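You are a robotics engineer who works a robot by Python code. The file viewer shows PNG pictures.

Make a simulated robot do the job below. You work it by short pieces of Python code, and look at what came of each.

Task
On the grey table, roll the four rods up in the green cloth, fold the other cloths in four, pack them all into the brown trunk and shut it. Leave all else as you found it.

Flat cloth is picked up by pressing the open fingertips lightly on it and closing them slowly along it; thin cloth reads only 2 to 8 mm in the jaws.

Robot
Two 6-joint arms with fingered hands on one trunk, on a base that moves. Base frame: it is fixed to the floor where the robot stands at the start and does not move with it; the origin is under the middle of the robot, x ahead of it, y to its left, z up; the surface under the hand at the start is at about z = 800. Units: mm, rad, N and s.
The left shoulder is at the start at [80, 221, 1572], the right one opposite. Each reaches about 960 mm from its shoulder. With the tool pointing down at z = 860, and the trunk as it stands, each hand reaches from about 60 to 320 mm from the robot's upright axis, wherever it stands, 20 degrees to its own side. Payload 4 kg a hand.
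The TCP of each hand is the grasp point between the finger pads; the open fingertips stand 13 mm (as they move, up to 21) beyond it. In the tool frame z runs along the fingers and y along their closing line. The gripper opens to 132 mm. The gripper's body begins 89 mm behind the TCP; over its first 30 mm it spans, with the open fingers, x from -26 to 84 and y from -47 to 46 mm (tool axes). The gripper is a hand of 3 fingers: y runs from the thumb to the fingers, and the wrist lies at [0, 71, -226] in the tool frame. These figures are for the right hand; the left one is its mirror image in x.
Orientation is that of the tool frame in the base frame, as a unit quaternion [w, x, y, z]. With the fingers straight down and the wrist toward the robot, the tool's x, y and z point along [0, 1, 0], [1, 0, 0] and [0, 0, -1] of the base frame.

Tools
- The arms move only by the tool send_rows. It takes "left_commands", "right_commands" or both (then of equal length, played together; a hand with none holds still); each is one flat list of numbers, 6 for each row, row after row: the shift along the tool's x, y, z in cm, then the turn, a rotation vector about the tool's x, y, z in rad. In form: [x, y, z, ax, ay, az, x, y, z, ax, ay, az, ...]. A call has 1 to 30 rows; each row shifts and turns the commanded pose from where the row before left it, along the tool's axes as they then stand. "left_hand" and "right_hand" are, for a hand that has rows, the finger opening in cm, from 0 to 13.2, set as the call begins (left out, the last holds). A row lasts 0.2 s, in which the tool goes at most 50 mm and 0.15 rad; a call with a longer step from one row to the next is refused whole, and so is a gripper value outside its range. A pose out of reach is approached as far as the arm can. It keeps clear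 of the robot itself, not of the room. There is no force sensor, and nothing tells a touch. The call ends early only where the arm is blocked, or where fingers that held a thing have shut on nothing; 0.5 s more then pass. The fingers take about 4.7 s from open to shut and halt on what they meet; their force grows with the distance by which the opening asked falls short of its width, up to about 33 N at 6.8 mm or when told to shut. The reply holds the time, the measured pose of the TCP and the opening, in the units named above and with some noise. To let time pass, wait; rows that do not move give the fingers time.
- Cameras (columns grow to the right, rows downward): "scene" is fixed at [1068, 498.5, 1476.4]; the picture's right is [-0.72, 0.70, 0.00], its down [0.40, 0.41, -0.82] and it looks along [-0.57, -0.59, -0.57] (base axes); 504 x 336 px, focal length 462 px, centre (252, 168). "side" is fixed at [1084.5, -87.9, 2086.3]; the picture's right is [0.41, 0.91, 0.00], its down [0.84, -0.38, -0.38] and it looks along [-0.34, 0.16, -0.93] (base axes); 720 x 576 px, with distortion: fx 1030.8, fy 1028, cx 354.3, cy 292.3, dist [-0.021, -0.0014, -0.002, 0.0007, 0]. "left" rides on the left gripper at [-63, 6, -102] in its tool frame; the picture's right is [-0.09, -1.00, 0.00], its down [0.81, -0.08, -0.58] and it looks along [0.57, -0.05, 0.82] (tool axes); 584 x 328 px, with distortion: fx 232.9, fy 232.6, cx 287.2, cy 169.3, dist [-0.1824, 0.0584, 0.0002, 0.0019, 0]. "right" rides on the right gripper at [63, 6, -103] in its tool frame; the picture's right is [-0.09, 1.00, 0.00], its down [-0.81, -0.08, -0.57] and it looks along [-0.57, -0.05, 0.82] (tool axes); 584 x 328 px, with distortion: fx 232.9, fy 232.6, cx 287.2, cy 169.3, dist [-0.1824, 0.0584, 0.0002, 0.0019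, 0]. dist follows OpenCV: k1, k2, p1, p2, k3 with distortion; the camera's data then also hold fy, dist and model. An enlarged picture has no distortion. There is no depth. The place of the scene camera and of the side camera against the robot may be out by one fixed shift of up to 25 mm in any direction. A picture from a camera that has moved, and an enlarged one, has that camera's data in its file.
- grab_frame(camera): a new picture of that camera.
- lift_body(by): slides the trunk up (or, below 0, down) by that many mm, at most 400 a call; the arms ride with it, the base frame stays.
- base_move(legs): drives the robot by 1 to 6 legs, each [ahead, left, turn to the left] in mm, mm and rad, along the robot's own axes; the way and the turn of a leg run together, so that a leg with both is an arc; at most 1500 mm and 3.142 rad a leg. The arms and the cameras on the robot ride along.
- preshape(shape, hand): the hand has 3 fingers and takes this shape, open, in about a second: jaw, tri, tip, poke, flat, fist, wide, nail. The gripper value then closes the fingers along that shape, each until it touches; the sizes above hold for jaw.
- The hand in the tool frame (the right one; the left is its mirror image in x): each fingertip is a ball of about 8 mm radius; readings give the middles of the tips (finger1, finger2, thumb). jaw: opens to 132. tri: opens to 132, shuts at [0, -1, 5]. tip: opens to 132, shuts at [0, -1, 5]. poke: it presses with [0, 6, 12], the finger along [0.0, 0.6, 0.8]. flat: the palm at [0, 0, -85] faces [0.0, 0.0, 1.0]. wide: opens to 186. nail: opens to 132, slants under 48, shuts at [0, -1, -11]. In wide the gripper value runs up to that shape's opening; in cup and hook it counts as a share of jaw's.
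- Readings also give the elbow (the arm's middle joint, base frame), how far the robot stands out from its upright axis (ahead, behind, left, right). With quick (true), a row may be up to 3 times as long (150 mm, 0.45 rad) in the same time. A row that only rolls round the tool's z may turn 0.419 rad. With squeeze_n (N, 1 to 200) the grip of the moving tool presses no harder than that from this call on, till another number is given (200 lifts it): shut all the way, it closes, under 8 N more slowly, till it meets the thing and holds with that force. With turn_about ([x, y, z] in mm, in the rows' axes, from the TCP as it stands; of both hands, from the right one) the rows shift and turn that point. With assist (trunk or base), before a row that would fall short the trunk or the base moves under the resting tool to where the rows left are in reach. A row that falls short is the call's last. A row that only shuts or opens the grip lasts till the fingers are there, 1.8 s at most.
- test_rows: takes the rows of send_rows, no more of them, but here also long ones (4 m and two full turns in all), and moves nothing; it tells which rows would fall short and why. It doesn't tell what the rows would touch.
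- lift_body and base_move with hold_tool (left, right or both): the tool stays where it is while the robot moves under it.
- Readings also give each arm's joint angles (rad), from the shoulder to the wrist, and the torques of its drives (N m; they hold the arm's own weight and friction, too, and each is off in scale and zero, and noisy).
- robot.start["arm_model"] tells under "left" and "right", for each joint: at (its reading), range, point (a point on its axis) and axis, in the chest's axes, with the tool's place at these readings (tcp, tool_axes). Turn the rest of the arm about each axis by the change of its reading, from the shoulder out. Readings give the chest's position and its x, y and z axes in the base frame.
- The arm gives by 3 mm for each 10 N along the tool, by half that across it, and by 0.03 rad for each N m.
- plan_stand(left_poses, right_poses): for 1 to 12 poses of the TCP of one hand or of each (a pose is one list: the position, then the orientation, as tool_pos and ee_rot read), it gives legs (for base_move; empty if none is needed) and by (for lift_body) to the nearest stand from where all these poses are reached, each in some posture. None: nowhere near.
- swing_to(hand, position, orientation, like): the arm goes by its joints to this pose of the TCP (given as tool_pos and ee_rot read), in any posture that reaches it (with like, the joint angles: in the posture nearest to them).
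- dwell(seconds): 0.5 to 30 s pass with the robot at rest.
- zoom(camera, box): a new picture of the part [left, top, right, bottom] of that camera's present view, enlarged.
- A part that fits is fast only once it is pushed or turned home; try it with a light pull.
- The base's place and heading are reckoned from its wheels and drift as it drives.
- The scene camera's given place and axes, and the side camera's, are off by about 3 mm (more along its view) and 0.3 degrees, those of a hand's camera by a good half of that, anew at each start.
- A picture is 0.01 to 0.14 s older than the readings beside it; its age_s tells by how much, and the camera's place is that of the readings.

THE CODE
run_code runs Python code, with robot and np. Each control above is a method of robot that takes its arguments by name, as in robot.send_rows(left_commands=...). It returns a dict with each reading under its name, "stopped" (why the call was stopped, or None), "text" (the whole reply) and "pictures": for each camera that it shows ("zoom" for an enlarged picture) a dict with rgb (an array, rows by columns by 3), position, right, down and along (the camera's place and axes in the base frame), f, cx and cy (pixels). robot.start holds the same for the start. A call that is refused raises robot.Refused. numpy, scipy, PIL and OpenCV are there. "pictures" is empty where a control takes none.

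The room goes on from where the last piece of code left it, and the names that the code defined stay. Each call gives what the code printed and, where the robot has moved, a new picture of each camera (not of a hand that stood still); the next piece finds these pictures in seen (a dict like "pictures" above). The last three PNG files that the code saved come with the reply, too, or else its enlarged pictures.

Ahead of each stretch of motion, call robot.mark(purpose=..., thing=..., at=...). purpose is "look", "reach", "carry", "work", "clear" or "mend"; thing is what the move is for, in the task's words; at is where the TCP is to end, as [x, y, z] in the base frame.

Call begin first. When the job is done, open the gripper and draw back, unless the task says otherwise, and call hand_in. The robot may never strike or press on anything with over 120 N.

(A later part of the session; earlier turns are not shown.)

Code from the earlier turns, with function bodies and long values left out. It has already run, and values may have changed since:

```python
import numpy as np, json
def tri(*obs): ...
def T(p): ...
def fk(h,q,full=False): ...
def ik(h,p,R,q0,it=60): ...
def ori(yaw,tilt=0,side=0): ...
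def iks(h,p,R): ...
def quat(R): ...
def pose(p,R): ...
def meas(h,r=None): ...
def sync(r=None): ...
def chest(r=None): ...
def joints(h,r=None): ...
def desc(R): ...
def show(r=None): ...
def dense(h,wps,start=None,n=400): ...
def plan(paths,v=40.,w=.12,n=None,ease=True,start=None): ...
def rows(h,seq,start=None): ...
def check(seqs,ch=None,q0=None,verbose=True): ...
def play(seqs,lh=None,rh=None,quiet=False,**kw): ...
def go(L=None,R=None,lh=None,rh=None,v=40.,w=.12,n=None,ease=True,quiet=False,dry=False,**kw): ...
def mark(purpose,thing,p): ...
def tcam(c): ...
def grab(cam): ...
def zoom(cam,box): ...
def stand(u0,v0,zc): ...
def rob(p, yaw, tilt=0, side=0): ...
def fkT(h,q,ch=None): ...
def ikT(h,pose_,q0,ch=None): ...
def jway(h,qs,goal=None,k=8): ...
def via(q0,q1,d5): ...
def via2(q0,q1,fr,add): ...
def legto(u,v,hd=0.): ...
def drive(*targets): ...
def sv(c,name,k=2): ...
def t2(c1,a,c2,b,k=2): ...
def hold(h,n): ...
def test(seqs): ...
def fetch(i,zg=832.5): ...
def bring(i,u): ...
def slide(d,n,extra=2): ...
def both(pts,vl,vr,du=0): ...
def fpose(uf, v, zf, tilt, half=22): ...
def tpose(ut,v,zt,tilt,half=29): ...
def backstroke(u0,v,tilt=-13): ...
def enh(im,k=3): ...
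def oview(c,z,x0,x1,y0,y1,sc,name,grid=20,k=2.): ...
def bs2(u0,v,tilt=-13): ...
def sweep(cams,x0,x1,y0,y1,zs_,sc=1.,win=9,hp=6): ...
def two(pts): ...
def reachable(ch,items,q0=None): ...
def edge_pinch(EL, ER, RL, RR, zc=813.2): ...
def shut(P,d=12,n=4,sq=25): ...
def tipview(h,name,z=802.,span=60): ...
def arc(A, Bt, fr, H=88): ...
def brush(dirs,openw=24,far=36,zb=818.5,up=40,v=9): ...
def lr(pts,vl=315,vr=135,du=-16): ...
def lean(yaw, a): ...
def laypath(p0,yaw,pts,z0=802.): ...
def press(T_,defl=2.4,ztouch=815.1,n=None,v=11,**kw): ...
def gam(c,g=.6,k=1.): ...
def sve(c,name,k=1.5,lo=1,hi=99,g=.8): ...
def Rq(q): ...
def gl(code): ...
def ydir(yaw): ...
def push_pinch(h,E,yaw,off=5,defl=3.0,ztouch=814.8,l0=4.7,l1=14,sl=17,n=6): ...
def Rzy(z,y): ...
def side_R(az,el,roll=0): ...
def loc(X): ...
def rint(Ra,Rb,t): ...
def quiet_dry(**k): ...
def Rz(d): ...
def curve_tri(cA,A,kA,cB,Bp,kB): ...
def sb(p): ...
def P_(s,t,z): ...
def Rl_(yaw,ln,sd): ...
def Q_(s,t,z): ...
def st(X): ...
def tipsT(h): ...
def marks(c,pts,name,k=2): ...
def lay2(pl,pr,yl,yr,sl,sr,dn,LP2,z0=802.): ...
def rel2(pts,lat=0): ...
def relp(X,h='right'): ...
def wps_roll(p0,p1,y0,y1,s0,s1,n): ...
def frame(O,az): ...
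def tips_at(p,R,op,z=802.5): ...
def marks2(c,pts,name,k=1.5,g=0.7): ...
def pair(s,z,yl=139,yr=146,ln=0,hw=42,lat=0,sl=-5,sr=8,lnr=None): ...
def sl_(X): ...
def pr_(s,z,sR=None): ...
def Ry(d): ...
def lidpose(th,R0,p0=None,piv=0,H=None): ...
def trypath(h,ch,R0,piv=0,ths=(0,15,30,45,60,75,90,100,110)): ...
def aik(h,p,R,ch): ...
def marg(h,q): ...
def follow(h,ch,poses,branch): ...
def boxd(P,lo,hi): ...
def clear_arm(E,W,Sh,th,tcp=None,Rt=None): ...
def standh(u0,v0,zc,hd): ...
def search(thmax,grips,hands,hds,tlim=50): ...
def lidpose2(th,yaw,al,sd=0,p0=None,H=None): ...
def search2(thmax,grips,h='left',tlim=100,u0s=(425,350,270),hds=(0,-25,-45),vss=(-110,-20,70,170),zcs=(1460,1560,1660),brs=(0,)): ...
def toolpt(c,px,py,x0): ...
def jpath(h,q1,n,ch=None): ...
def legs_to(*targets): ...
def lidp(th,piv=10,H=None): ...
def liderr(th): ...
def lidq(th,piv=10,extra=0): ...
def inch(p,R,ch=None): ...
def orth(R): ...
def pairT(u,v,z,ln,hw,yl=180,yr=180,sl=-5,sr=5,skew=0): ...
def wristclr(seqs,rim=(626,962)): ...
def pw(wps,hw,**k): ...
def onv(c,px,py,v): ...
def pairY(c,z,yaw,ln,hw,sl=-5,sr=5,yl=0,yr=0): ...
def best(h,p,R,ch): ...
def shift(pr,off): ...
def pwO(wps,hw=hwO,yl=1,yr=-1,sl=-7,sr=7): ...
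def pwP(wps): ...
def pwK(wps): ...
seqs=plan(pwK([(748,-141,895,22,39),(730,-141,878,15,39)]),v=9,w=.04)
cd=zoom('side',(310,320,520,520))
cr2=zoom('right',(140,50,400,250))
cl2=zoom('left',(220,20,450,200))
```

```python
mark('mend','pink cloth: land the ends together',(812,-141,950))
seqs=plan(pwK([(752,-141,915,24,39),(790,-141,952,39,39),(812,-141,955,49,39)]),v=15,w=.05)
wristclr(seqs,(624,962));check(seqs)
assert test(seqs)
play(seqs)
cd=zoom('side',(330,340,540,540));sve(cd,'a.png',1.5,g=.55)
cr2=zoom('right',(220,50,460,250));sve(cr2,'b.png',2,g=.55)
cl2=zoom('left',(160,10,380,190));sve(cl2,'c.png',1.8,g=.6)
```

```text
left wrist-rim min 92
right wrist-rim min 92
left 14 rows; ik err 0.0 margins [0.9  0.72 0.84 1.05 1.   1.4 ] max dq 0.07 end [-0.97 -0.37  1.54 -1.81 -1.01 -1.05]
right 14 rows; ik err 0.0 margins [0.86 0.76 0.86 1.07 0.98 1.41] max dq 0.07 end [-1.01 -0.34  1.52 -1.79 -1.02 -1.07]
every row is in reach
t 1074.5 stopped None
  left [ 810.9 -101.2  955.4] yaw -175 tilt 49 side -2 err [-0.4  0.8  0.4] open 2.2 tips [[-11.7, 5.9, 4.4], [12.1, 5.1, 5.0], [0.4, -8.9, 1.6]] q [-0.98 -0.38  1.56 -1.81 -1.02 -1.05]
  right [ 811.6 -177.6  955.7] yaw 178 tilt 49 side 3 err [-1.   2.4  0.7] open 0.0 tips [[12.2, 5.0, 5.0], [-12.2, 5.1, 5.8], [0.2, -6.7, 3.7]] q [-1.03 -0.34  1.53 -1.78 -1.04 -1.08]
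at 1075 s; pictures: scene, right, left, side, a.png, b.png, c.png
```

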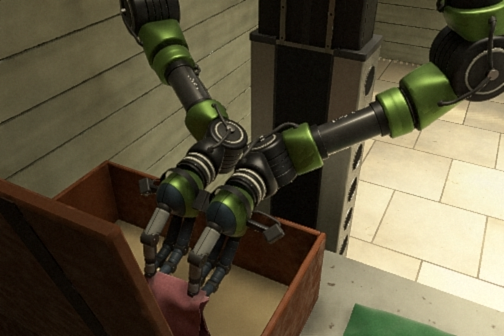

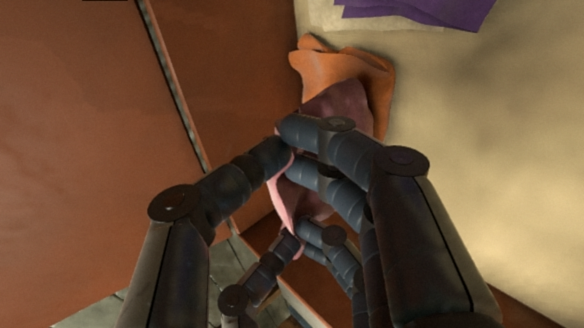

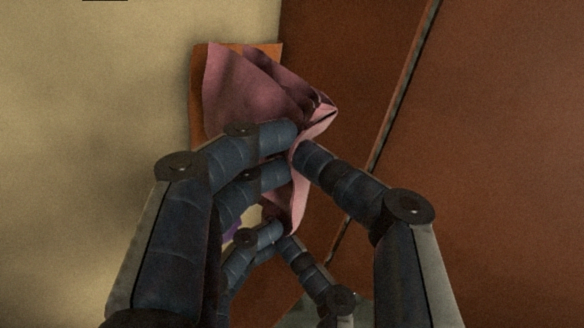

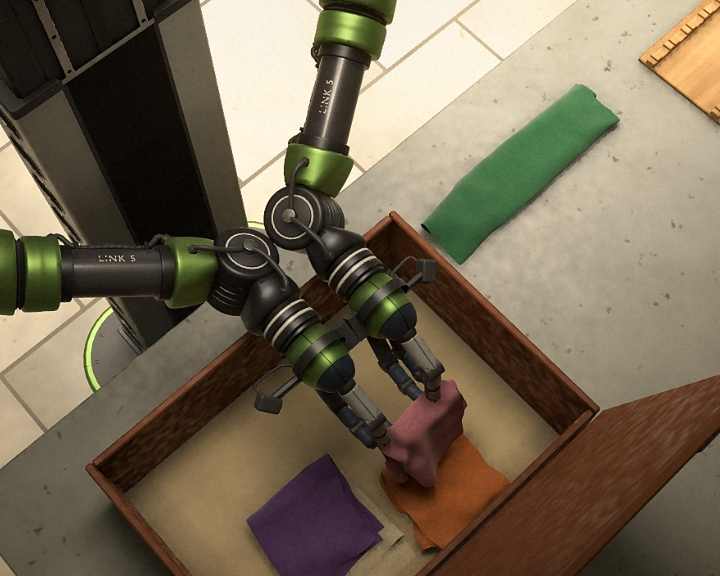

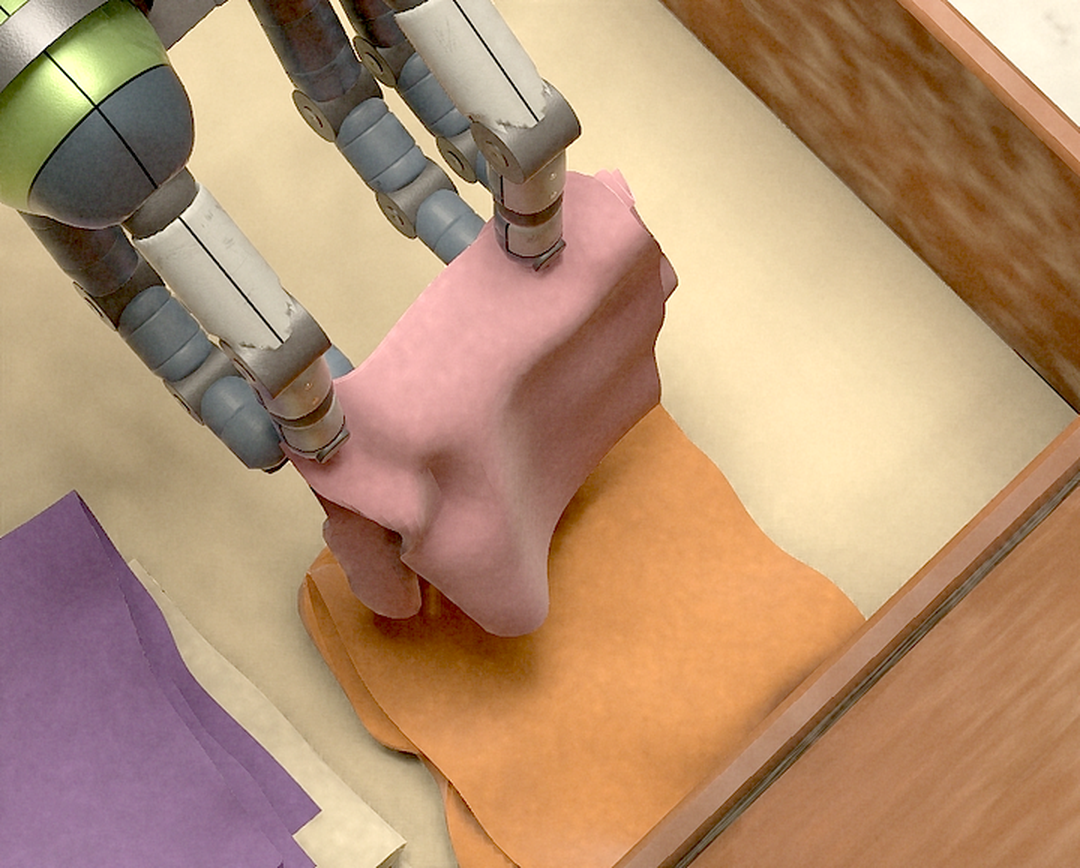

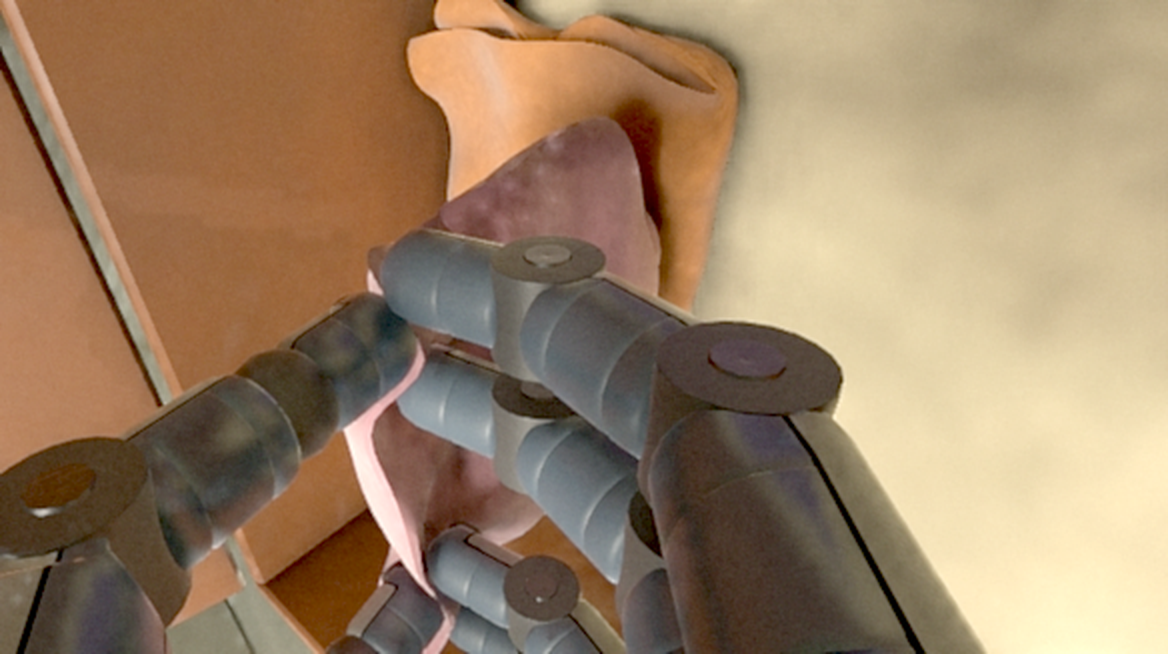

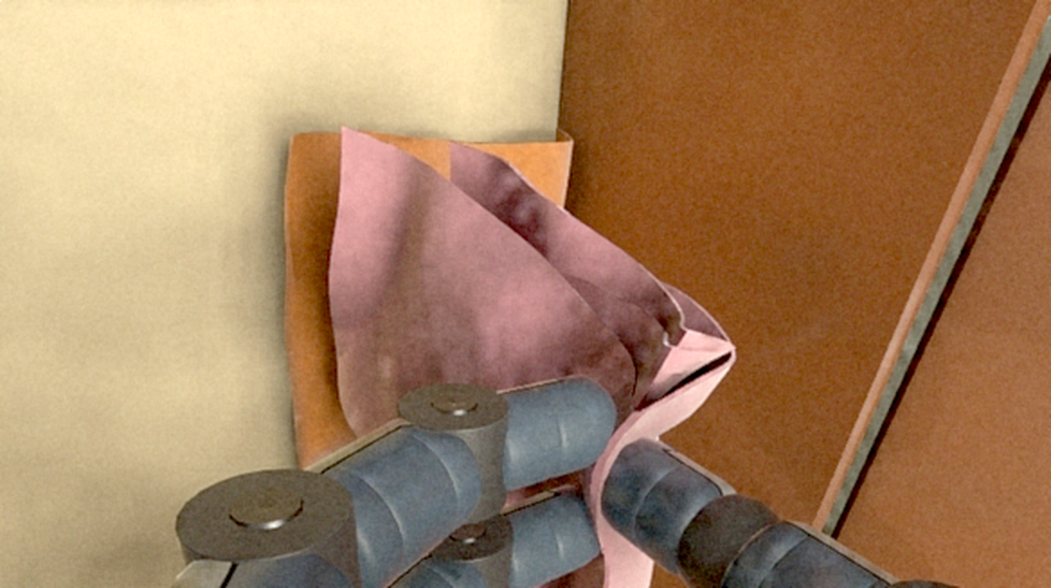

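```python
seqs=plan(pwK([(808,-141,932,47,39),(799,-141,910,41,39),(782,-141,896,34,39)]),v=10,w=.04)
wristclr(seqs,(624,962));check(seqs)
assert test(seqs)
play(seqs)
cd=zoom('side',(330,340,540,540));sve(cd,'a.png',1.5,g=.55)
cr2=zoom('right',(180,50,430,250));sve(cr2,'b.png',2,g=.55)
cl2=zoom('left',(190,20,410,190));sve(cl2,'c.png',1.8,g=.6)
```

```text
left wrist-rim min 76
right wrist-rim min 76
left 11 rows; ik err 0.0 margins [0.9  0.79 1.03 1.05 1.   1.81] max dq 0.05 end [-0.95 -0.36  1.52 -1.54 -0.89 -1.19]
right 11 rows; ik err 0.0 margins [0.86 0.82 1.05 1.07 0.98 1.8 ] max dq 0.05 end [-0.99 -0.33  1.5  -1.52 -0.91 -1.21]
every row is in reach
t 1077.3 stopped None
  left [ 780.7 -101.2  896.8] yaw -177 tilt 34 side -3 err [-0.6  0.8  0.8] open 2.2 tips [[-11.7, 5.9, 4.4], [12.1, 5.1, 5.0], [0.4, -8.9, 1.6]] q [-0.97 -0.37  1.53 -1.53 -0.91 -1.19]
  right [ 781.4 -177.8  896.8] yaw 178 tilt 34 side 4 err [-1.3  2.2  0.8] open 0.0 tips [[12.2, 4.3, 4.3], [-12.2, 5.1, 5.8], [0.2, -6.7, 3.7]] q [-1.02 -0.33  1.5  -1.52 -0.94 -1.2 ]
at 1077 s; pictures: scene, right, left, side, a.png, b.png, c.png
```

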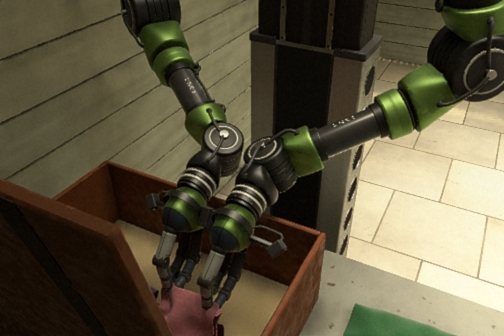

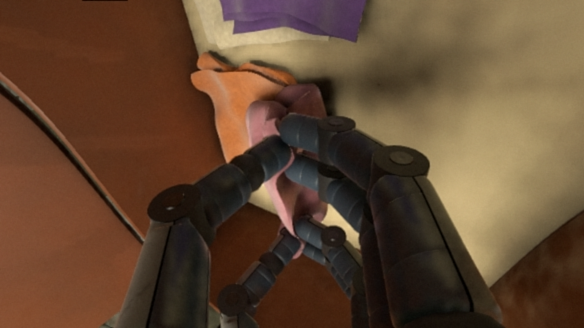

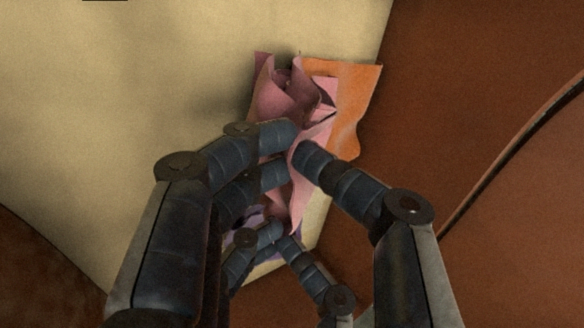

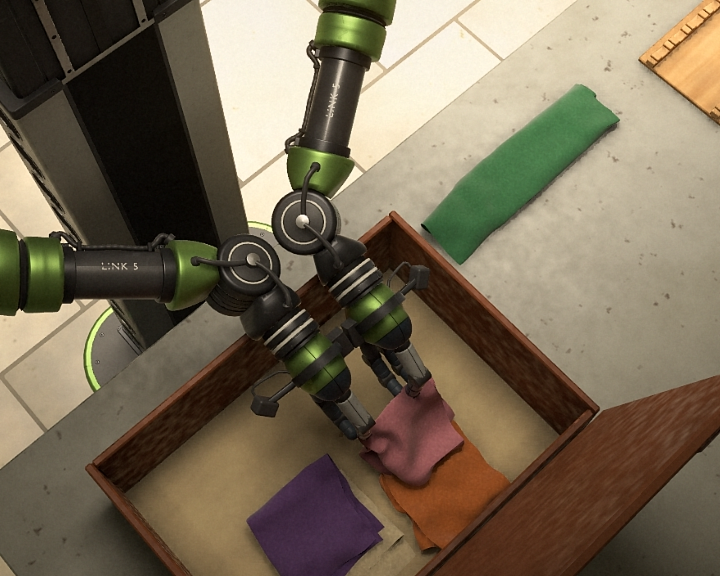

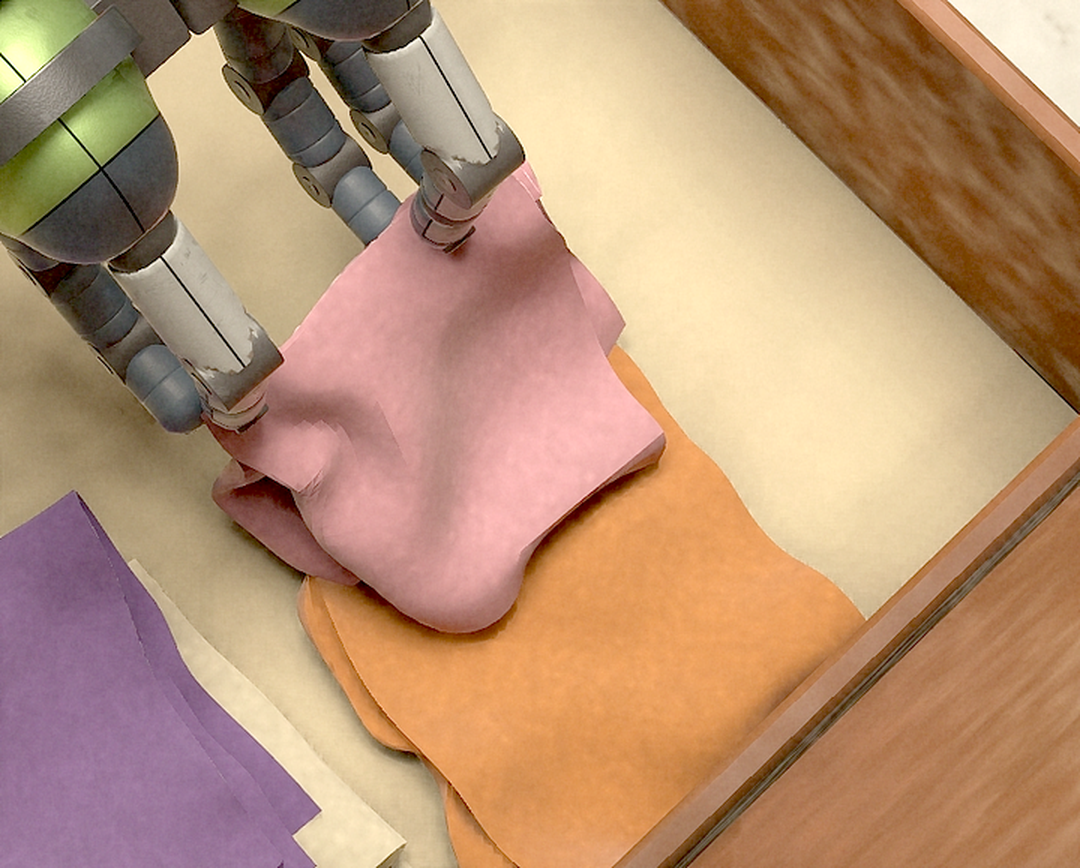

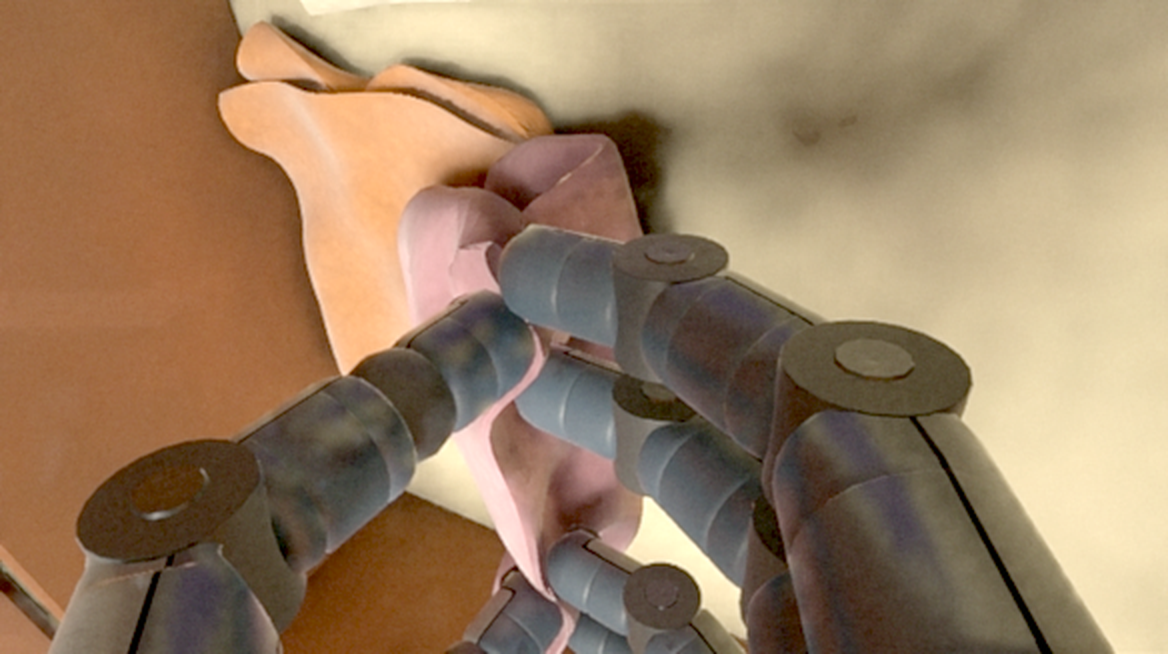

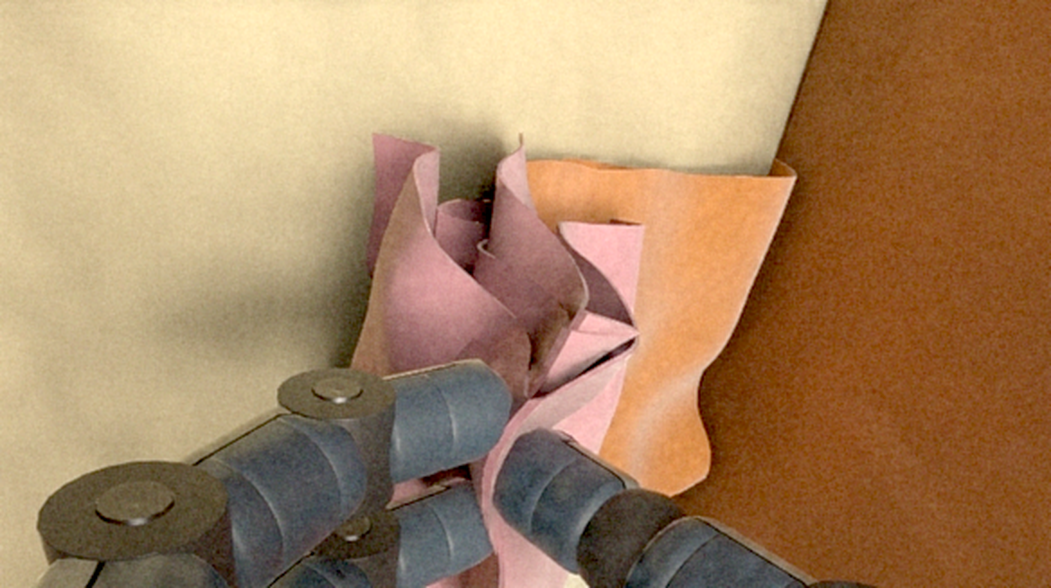

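```python
def pwS(wps):
    Ls=[];Rs=[]
    for u,v,z,ln,sk in wps:
        hw=np.sqrt(39.**2-sk**2)
        Ls.append((np.array([u-sk,v+hw,z]),Rl_(182,ln,-5.5)));Rs.append((np.array([u+sk,v-hw,z]),Rl_(180,ln,5.5)))
    return {'left':Ls,'right':Rs}
seqs=plan(pwS([(758,-143,897,25,6),(738,-145,886,17,11)]),v=9,w=.04)
wristclr(seqs,(624,962));check(seqs)
assert test(seqs)
play(seqs)
cd=zoom('side',(310,320,520,520));sve(cd,'a.png',1.5,g=.55)
cr2=zoom('right',(140,50,400,250));sve(cr2,'b.png',2,g=.55)
cl2=zoom('left',(220,20,450,200));sve(cl2,'c.png',1.8,g=.6)
```

```text
left wrist-rim min 88
right wrist-rim min 88
left 10 rows; ik err 0.0 margins [0.91 0.73 0.89 1.35 1.12 1.46] max dq 0.06 end [-0.96 -0.42  1.68 -1.07 -0.85 -1.54]
right 10 rows; ik err 0.0 margins [0.88 0.78 0.92 1.36 1.1  1.4 ] max dq 0.06 end [-0.9  -0.37  1.64 -1.05 -0.8  -1.61]
every row is in reach
t 1079.8 stopped None
  left [ 726.4 -107.7  887. ] yaw -177 tilt 17 side -5 err [-0.6 -0.1  1. ] open 2.0 tips [[-11.7, 5.9, 4.4], [12.1, 5.1, 5.0], [0.4, -8.9, 1.6]] q [-0.98 -0.43  1.69 -1.08 -0.86 -1.52]
  right [ 747.6 -179.4  887.4] yaw 179 tilt 17 side 6 err [-1.4  3.   1.4] open 0.0 tips [[12.2, 4.3, 4.3], [-12.2, 5.1, 5.8], [0.2, -6.7, 3.7]] q [-0.93 -0.37  1.66 -1.05 -0.82 -1.59]
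at 1080 s; pictures: scene, right, left, side, a.png, b.png, c.png
```

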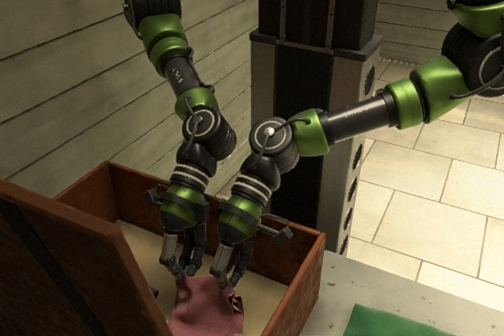

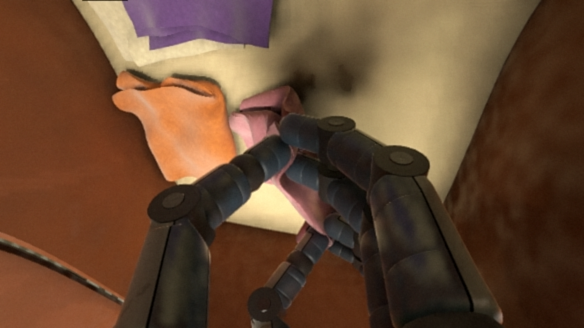

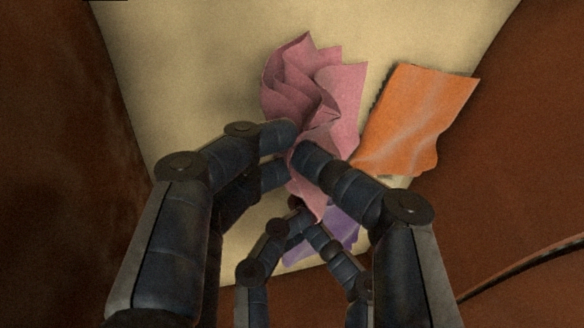

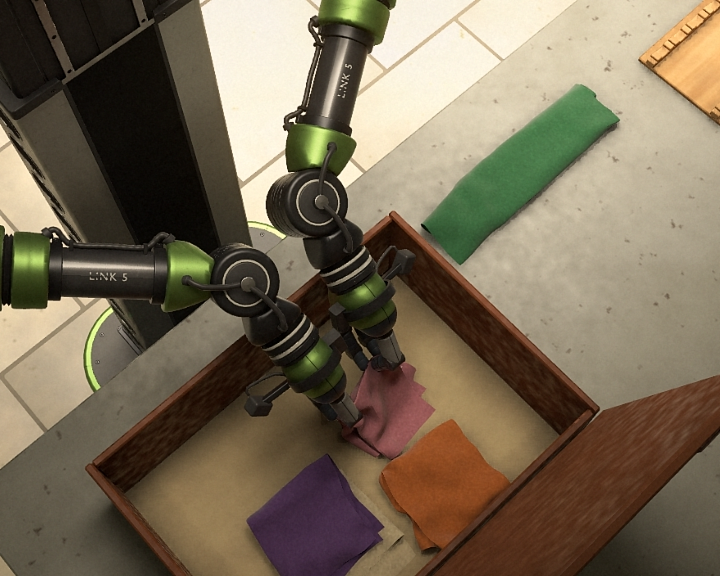

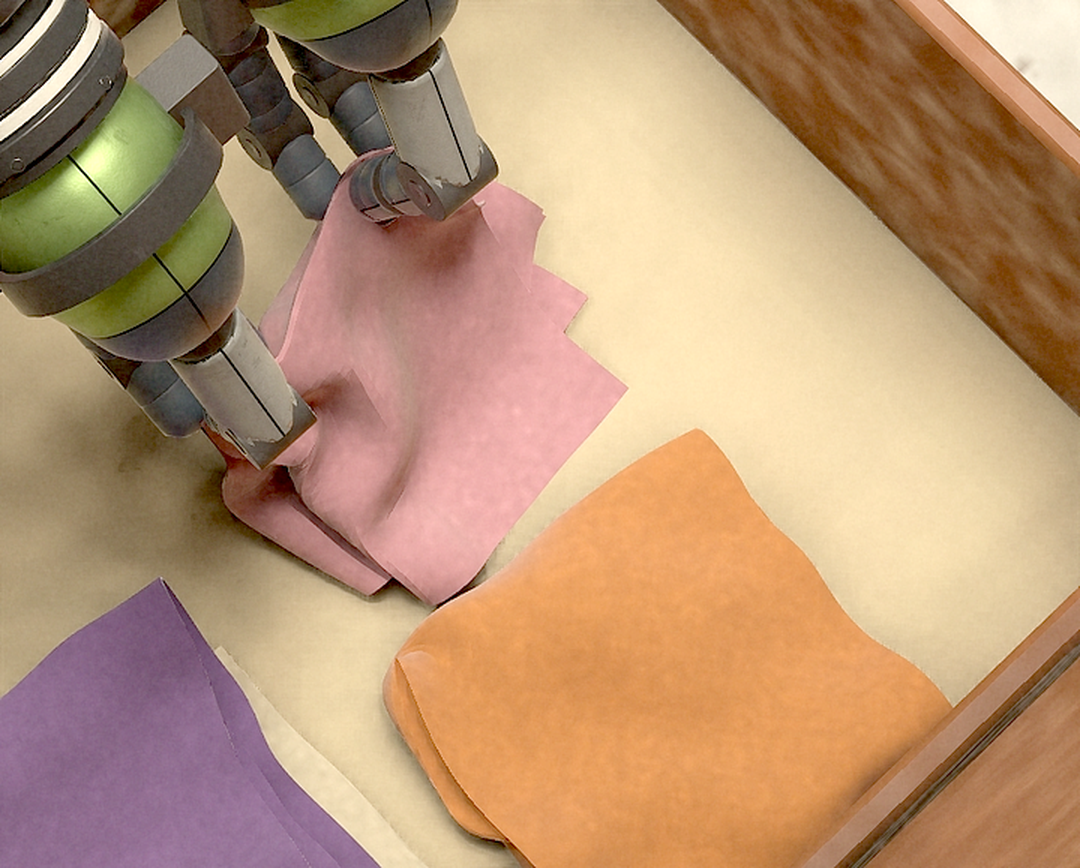

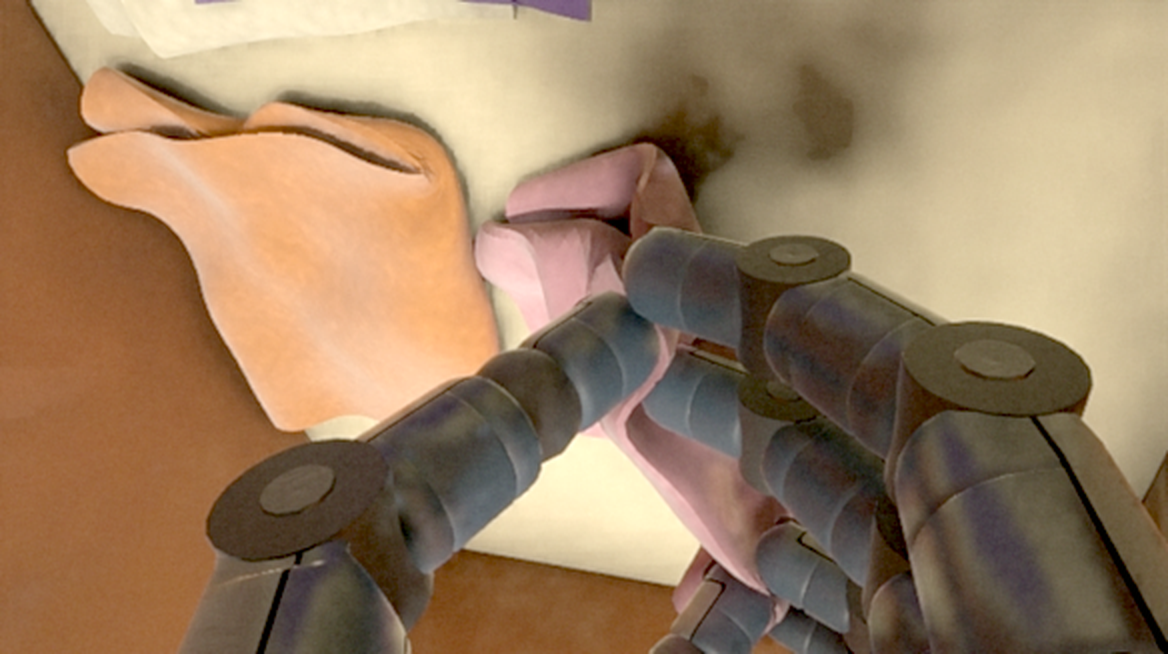

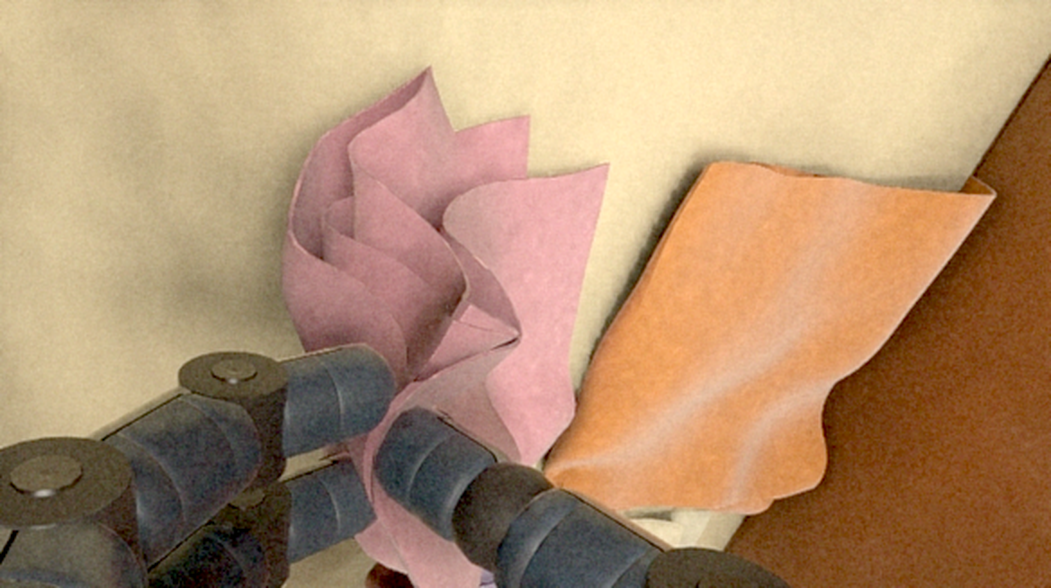

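```python
for ln in (-25,-32,-40):
  for u,z in ((745,955),(760,915),(790,860)):
    a,b=pairY((u,-141),z,181,ln,39,-4,4,1,-1);s=''
    for h,(p,R) in zip(('left','right'),(a,b)):
        o=best(h,p,R,chest()); s+=' | '+(h[0]+' %.2f j%d '%(o[0],o[3].argmin()+1)+str(o[1].round(2)) if o else 'none')
    print(ln,u,z,s)
seqs=plan(pwK([(738,-141,930,5,39),(745,-141,958,-32,39)]),v=18,w=.07)
check(seqs);print(test(seqs))
```

```text
-25 745 955  | l 0.40 j6 [-0.48 -0.13  1.77 -0.08 -1.38 -2.61] | r 0.43 j6 [-0.53 -0.1   1.74 -0.08 -1.38 -2.57]
-25 760 915  | l 0.38 j6 [-0.46 -0.08  1.61 -0.07 -1.26 -2.62] | r 0.42 j6 [-0.51 -0.06  1.58 -0.08 -1.26 -2.58]
-25 790 860  | l 0.36 j6 [-0.43  0.03  1.32 -0.07 -1.08 -2.64] | r 0.39 j6 [-0.47  0.05  1.29 -0.08 -1.08 -2.61]
-32 745 955  | l 0.35 j6 [-0.44 -0.06  1.68 -0.01 -1.46 -2.65] | r 0.39 j6 [-0.49 -0.03  1.65 -0.01 -1.46 -2.62]
-32 760 915  | l 0.34 j6 [-0.43 -0.01  1.51 -0.01 -1.34 -2.67] | r 0.37 j6 [-0.47  0.01  1.48 -0.01 -1.34 -2.63]
-32 790 860  | l 0.31 j6 [-0.39  0.11  1.21 -0.   -1.16 -2.7 ] | r 0.34 j6 [-0.44  0.13  1.17 -0.01 -1.15 -2.67]
-40 745 955  | l 0.32 j6 [-0.41  0.02  1.57  0.06 -1.55 -2.69] | r 0.35 j6 [-0.46  0.04  1.54  0.06 -1.55 -2.65]
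-40 760 915  | l 0.29 j6 [-0.39  0.07  1.39  0.06 -1.43 -2.71] | r 0.32 j6 [-0.44  0.1   1.35  0.06 -1.42 -2.68]
-40 790 860  | l 0.26 j6 [-0.37  0.21  1.04  0.06 -1.22 -2.75] | r 0.28 j6 [-0.41  0.24  1.    0.06 -1.21 -2.72]
left 15 rows; ik err 0.0 margins [0.94 0.73 0.68 1.84 0.53 0.35] max dq 0.18 end [-0.44 -0.06  1.69 -0.01 -1.48 -2.65]
right 15 rows; ik err 0.0 margins [0.97 0.78 0.7  1.87 0.53 0.39] max dq 0.14 end [-0.49 -0.03  1.66 -0.01 -1.48 -2.61]
every row is in reach
True
at 1080 s; pictures: scene, side
```

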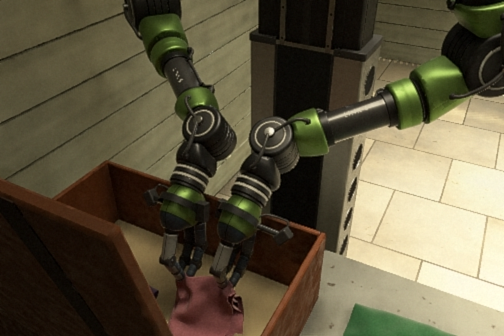

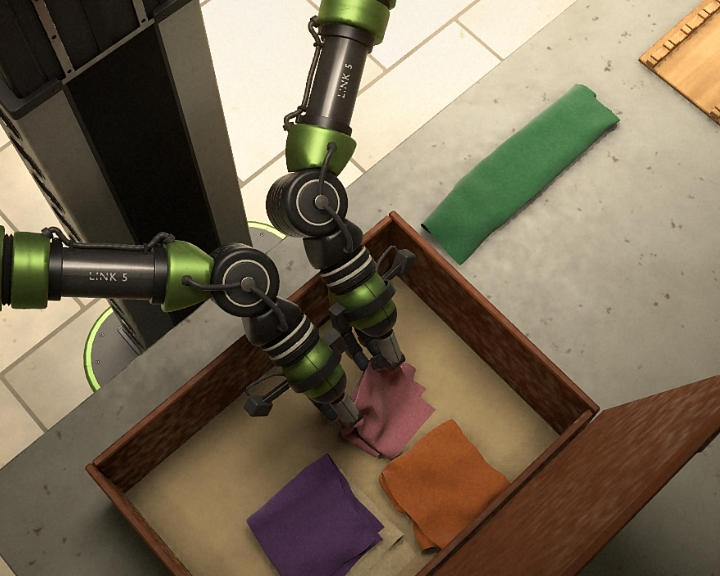

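```python
mark('mend','pink cloth: lay it the other way round',(800,-141,838))
play(seqs)
cd=zoom('side',(310,300,520,500));sve(cd,'a.png',1.5,g=.55)
cr2=zoom('right',(180,50,430,250));sve(cr2,'b.png',2,g=.55)
cl2=zoom('left',(200,20,420,190));sve(cl2,'c.png',1.8,g=.6)
```

```text
t 1083.2 stopped None
  left [ 743.7 -100.6  958.3] yaw -179 tilt -32 side -5 err [-0.6  1.4  0.3] open 1.8 tips [[-12.4, 5.2, 3.7], [12.1, 5.1, 5.0], [0.4, -8.9, 1.6]] q [-0.45 -0.08  1.72 -0.01 -1.48 -2.64]
  right [ 745.4 -177.6  959.3] yaw -179 tilt -32 side 4 err [-0.3  2.4  1.3] open 0.0 tips [[12.2, 4.1, 3.8], [-12.2, 5.1, 5.8], [0.2, -6.7, 3.7]] q [-0.51 -0.04  1.68 -0.01 -1.49 -2.6 ]
at 1084 s; pictures: scene, right, left, side, a.png, b.png, c.png
```

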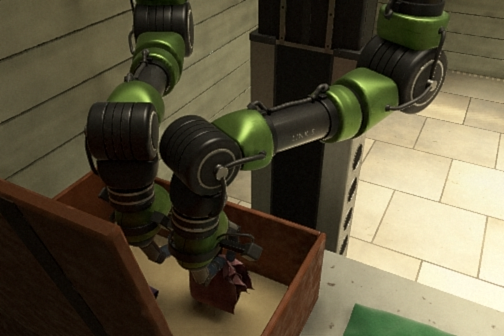

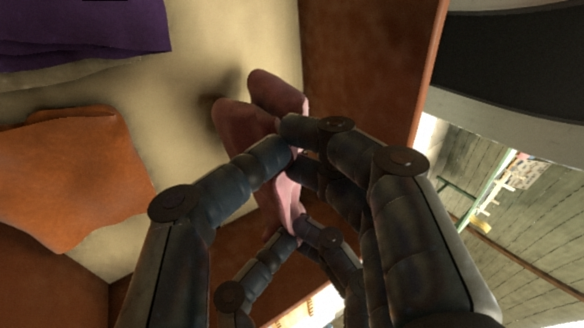

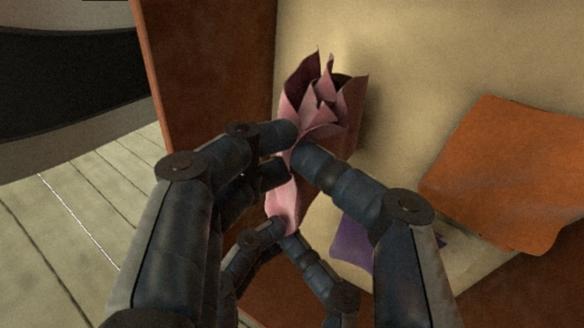

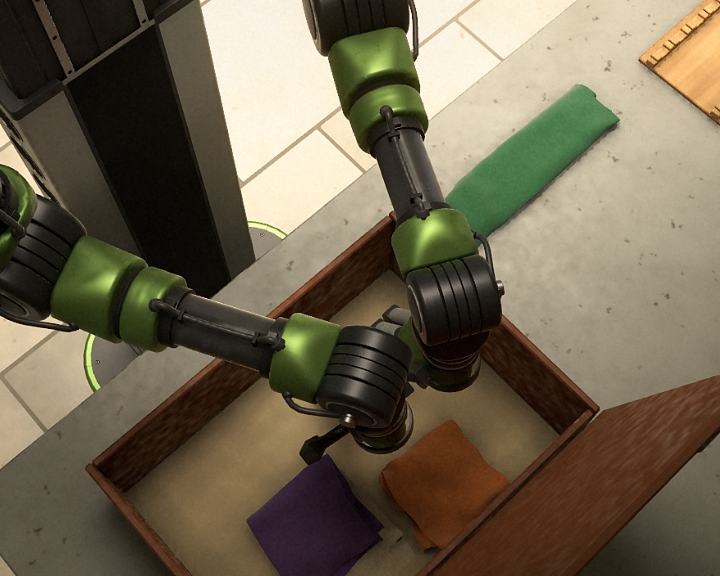

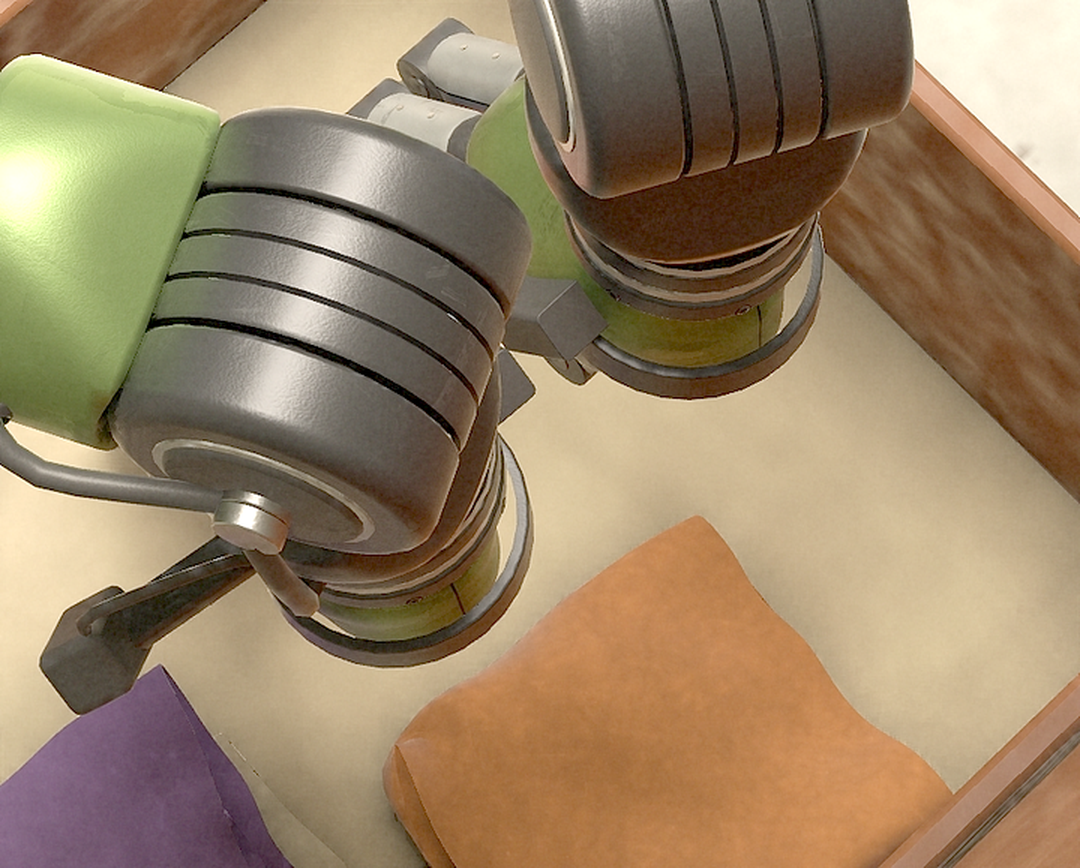

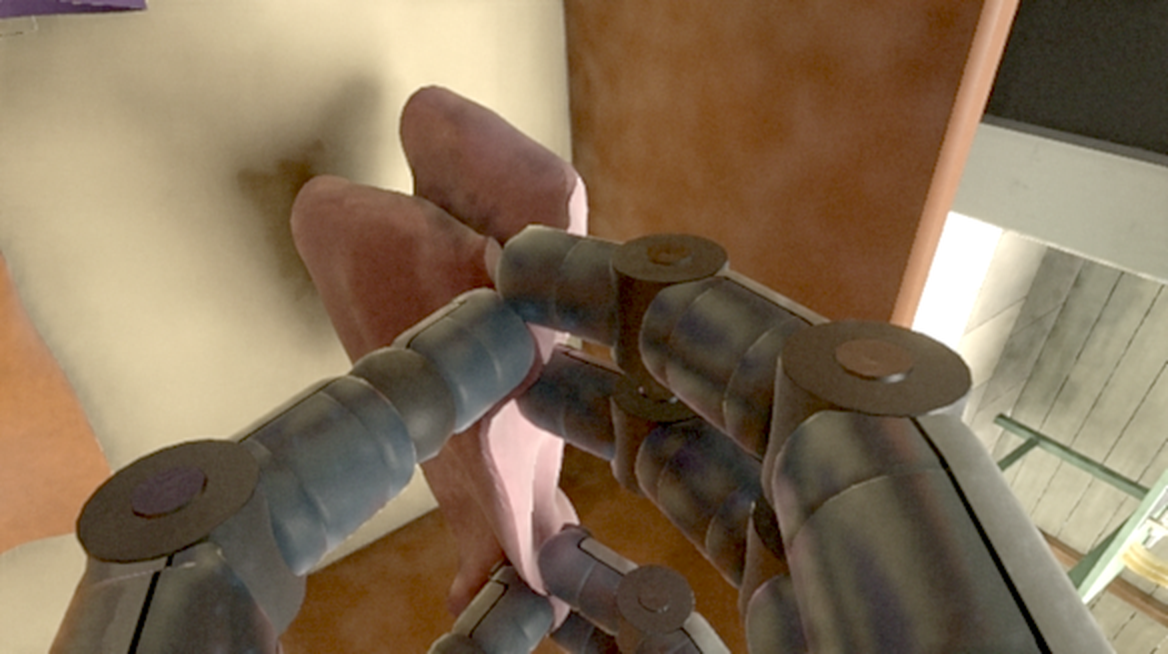

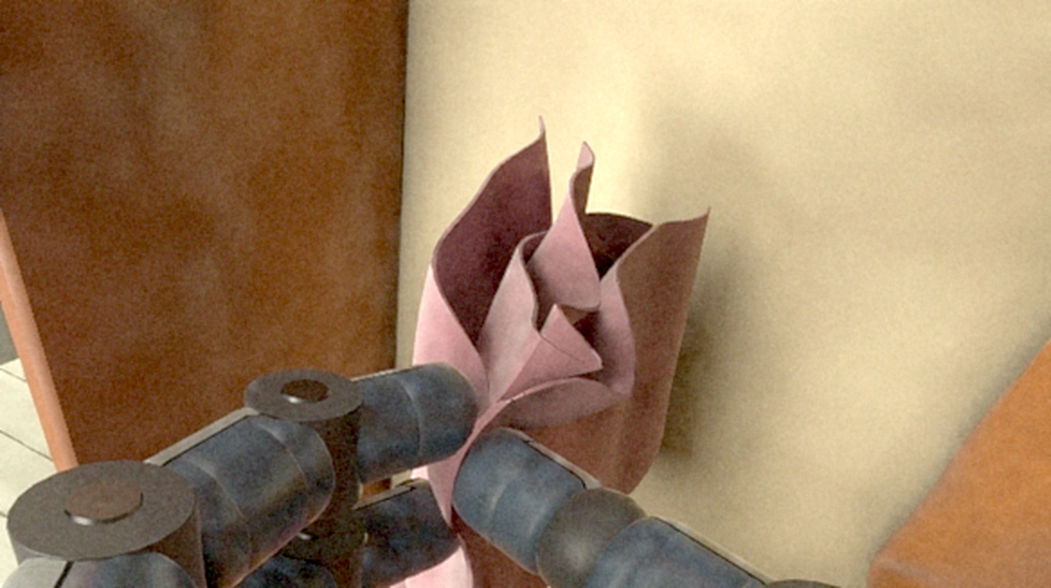

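```python
seqs=plan(pwK([(742,-141,942,-36,39),(760,-141,922,-36,39),(778,-141,897,-34,39)]),v=10,w=.04)
check(seqs);assert test(seqs)
play(seqs)
cs=zoom('scene',(150,230,290,336));sve(cs,'a.png',2.2,g=.55)
cr2=zoom('right',(190,40,400,200));sve(cr2,'b.png',2,g=.55)
cl2=zoom('left',(220,20,420,170));sve(cl2,'c.png',1.8,g=.6)
```

```text
left 10 rows; ik err 0.0 margins [1.42 1.09 0.88 2.83 0.53 0.31] max dq 0.05 end [-0.4   0.06  1.37  0.02 -1.31 -2.69]
right 10 rows; ik err 0.0 margins [1.37 1.12 0.91 2.84 0.53 0.34] max dq 0.05 end [-0.45  0.09  1.34  0.01 -1.31 -2.66]
every row is in reach
t 1086.5 stopped None
  left [ 776.3 -100.9  896.4] yaw -179 tilt -34 side -5 err [-1.   1.1 -0.6] open 1.8 tips [[-12.4, 5.2, 3.7], [12.1, 5.1, 5.0], [0.4, -8.9, 1.6]] q [-0.4   0.05  1.39  0.02 -1.32 -2.69]
  right [ 777.8 -177.8  897.8] yaw -179 tilt -34 side 4 err [-0.8  2.2  0.8] open 0.0 tips [[12.2, 4.1, 3.8], [-12.2, 5.1, 5.8], [0.2, -6.7, 3.7]] q [-0.46  0.08  1.36  0.01 -1.32 -2.65]
at 1087 s; pictures: scene, right, left, side, a.png, b.png, c.png
```

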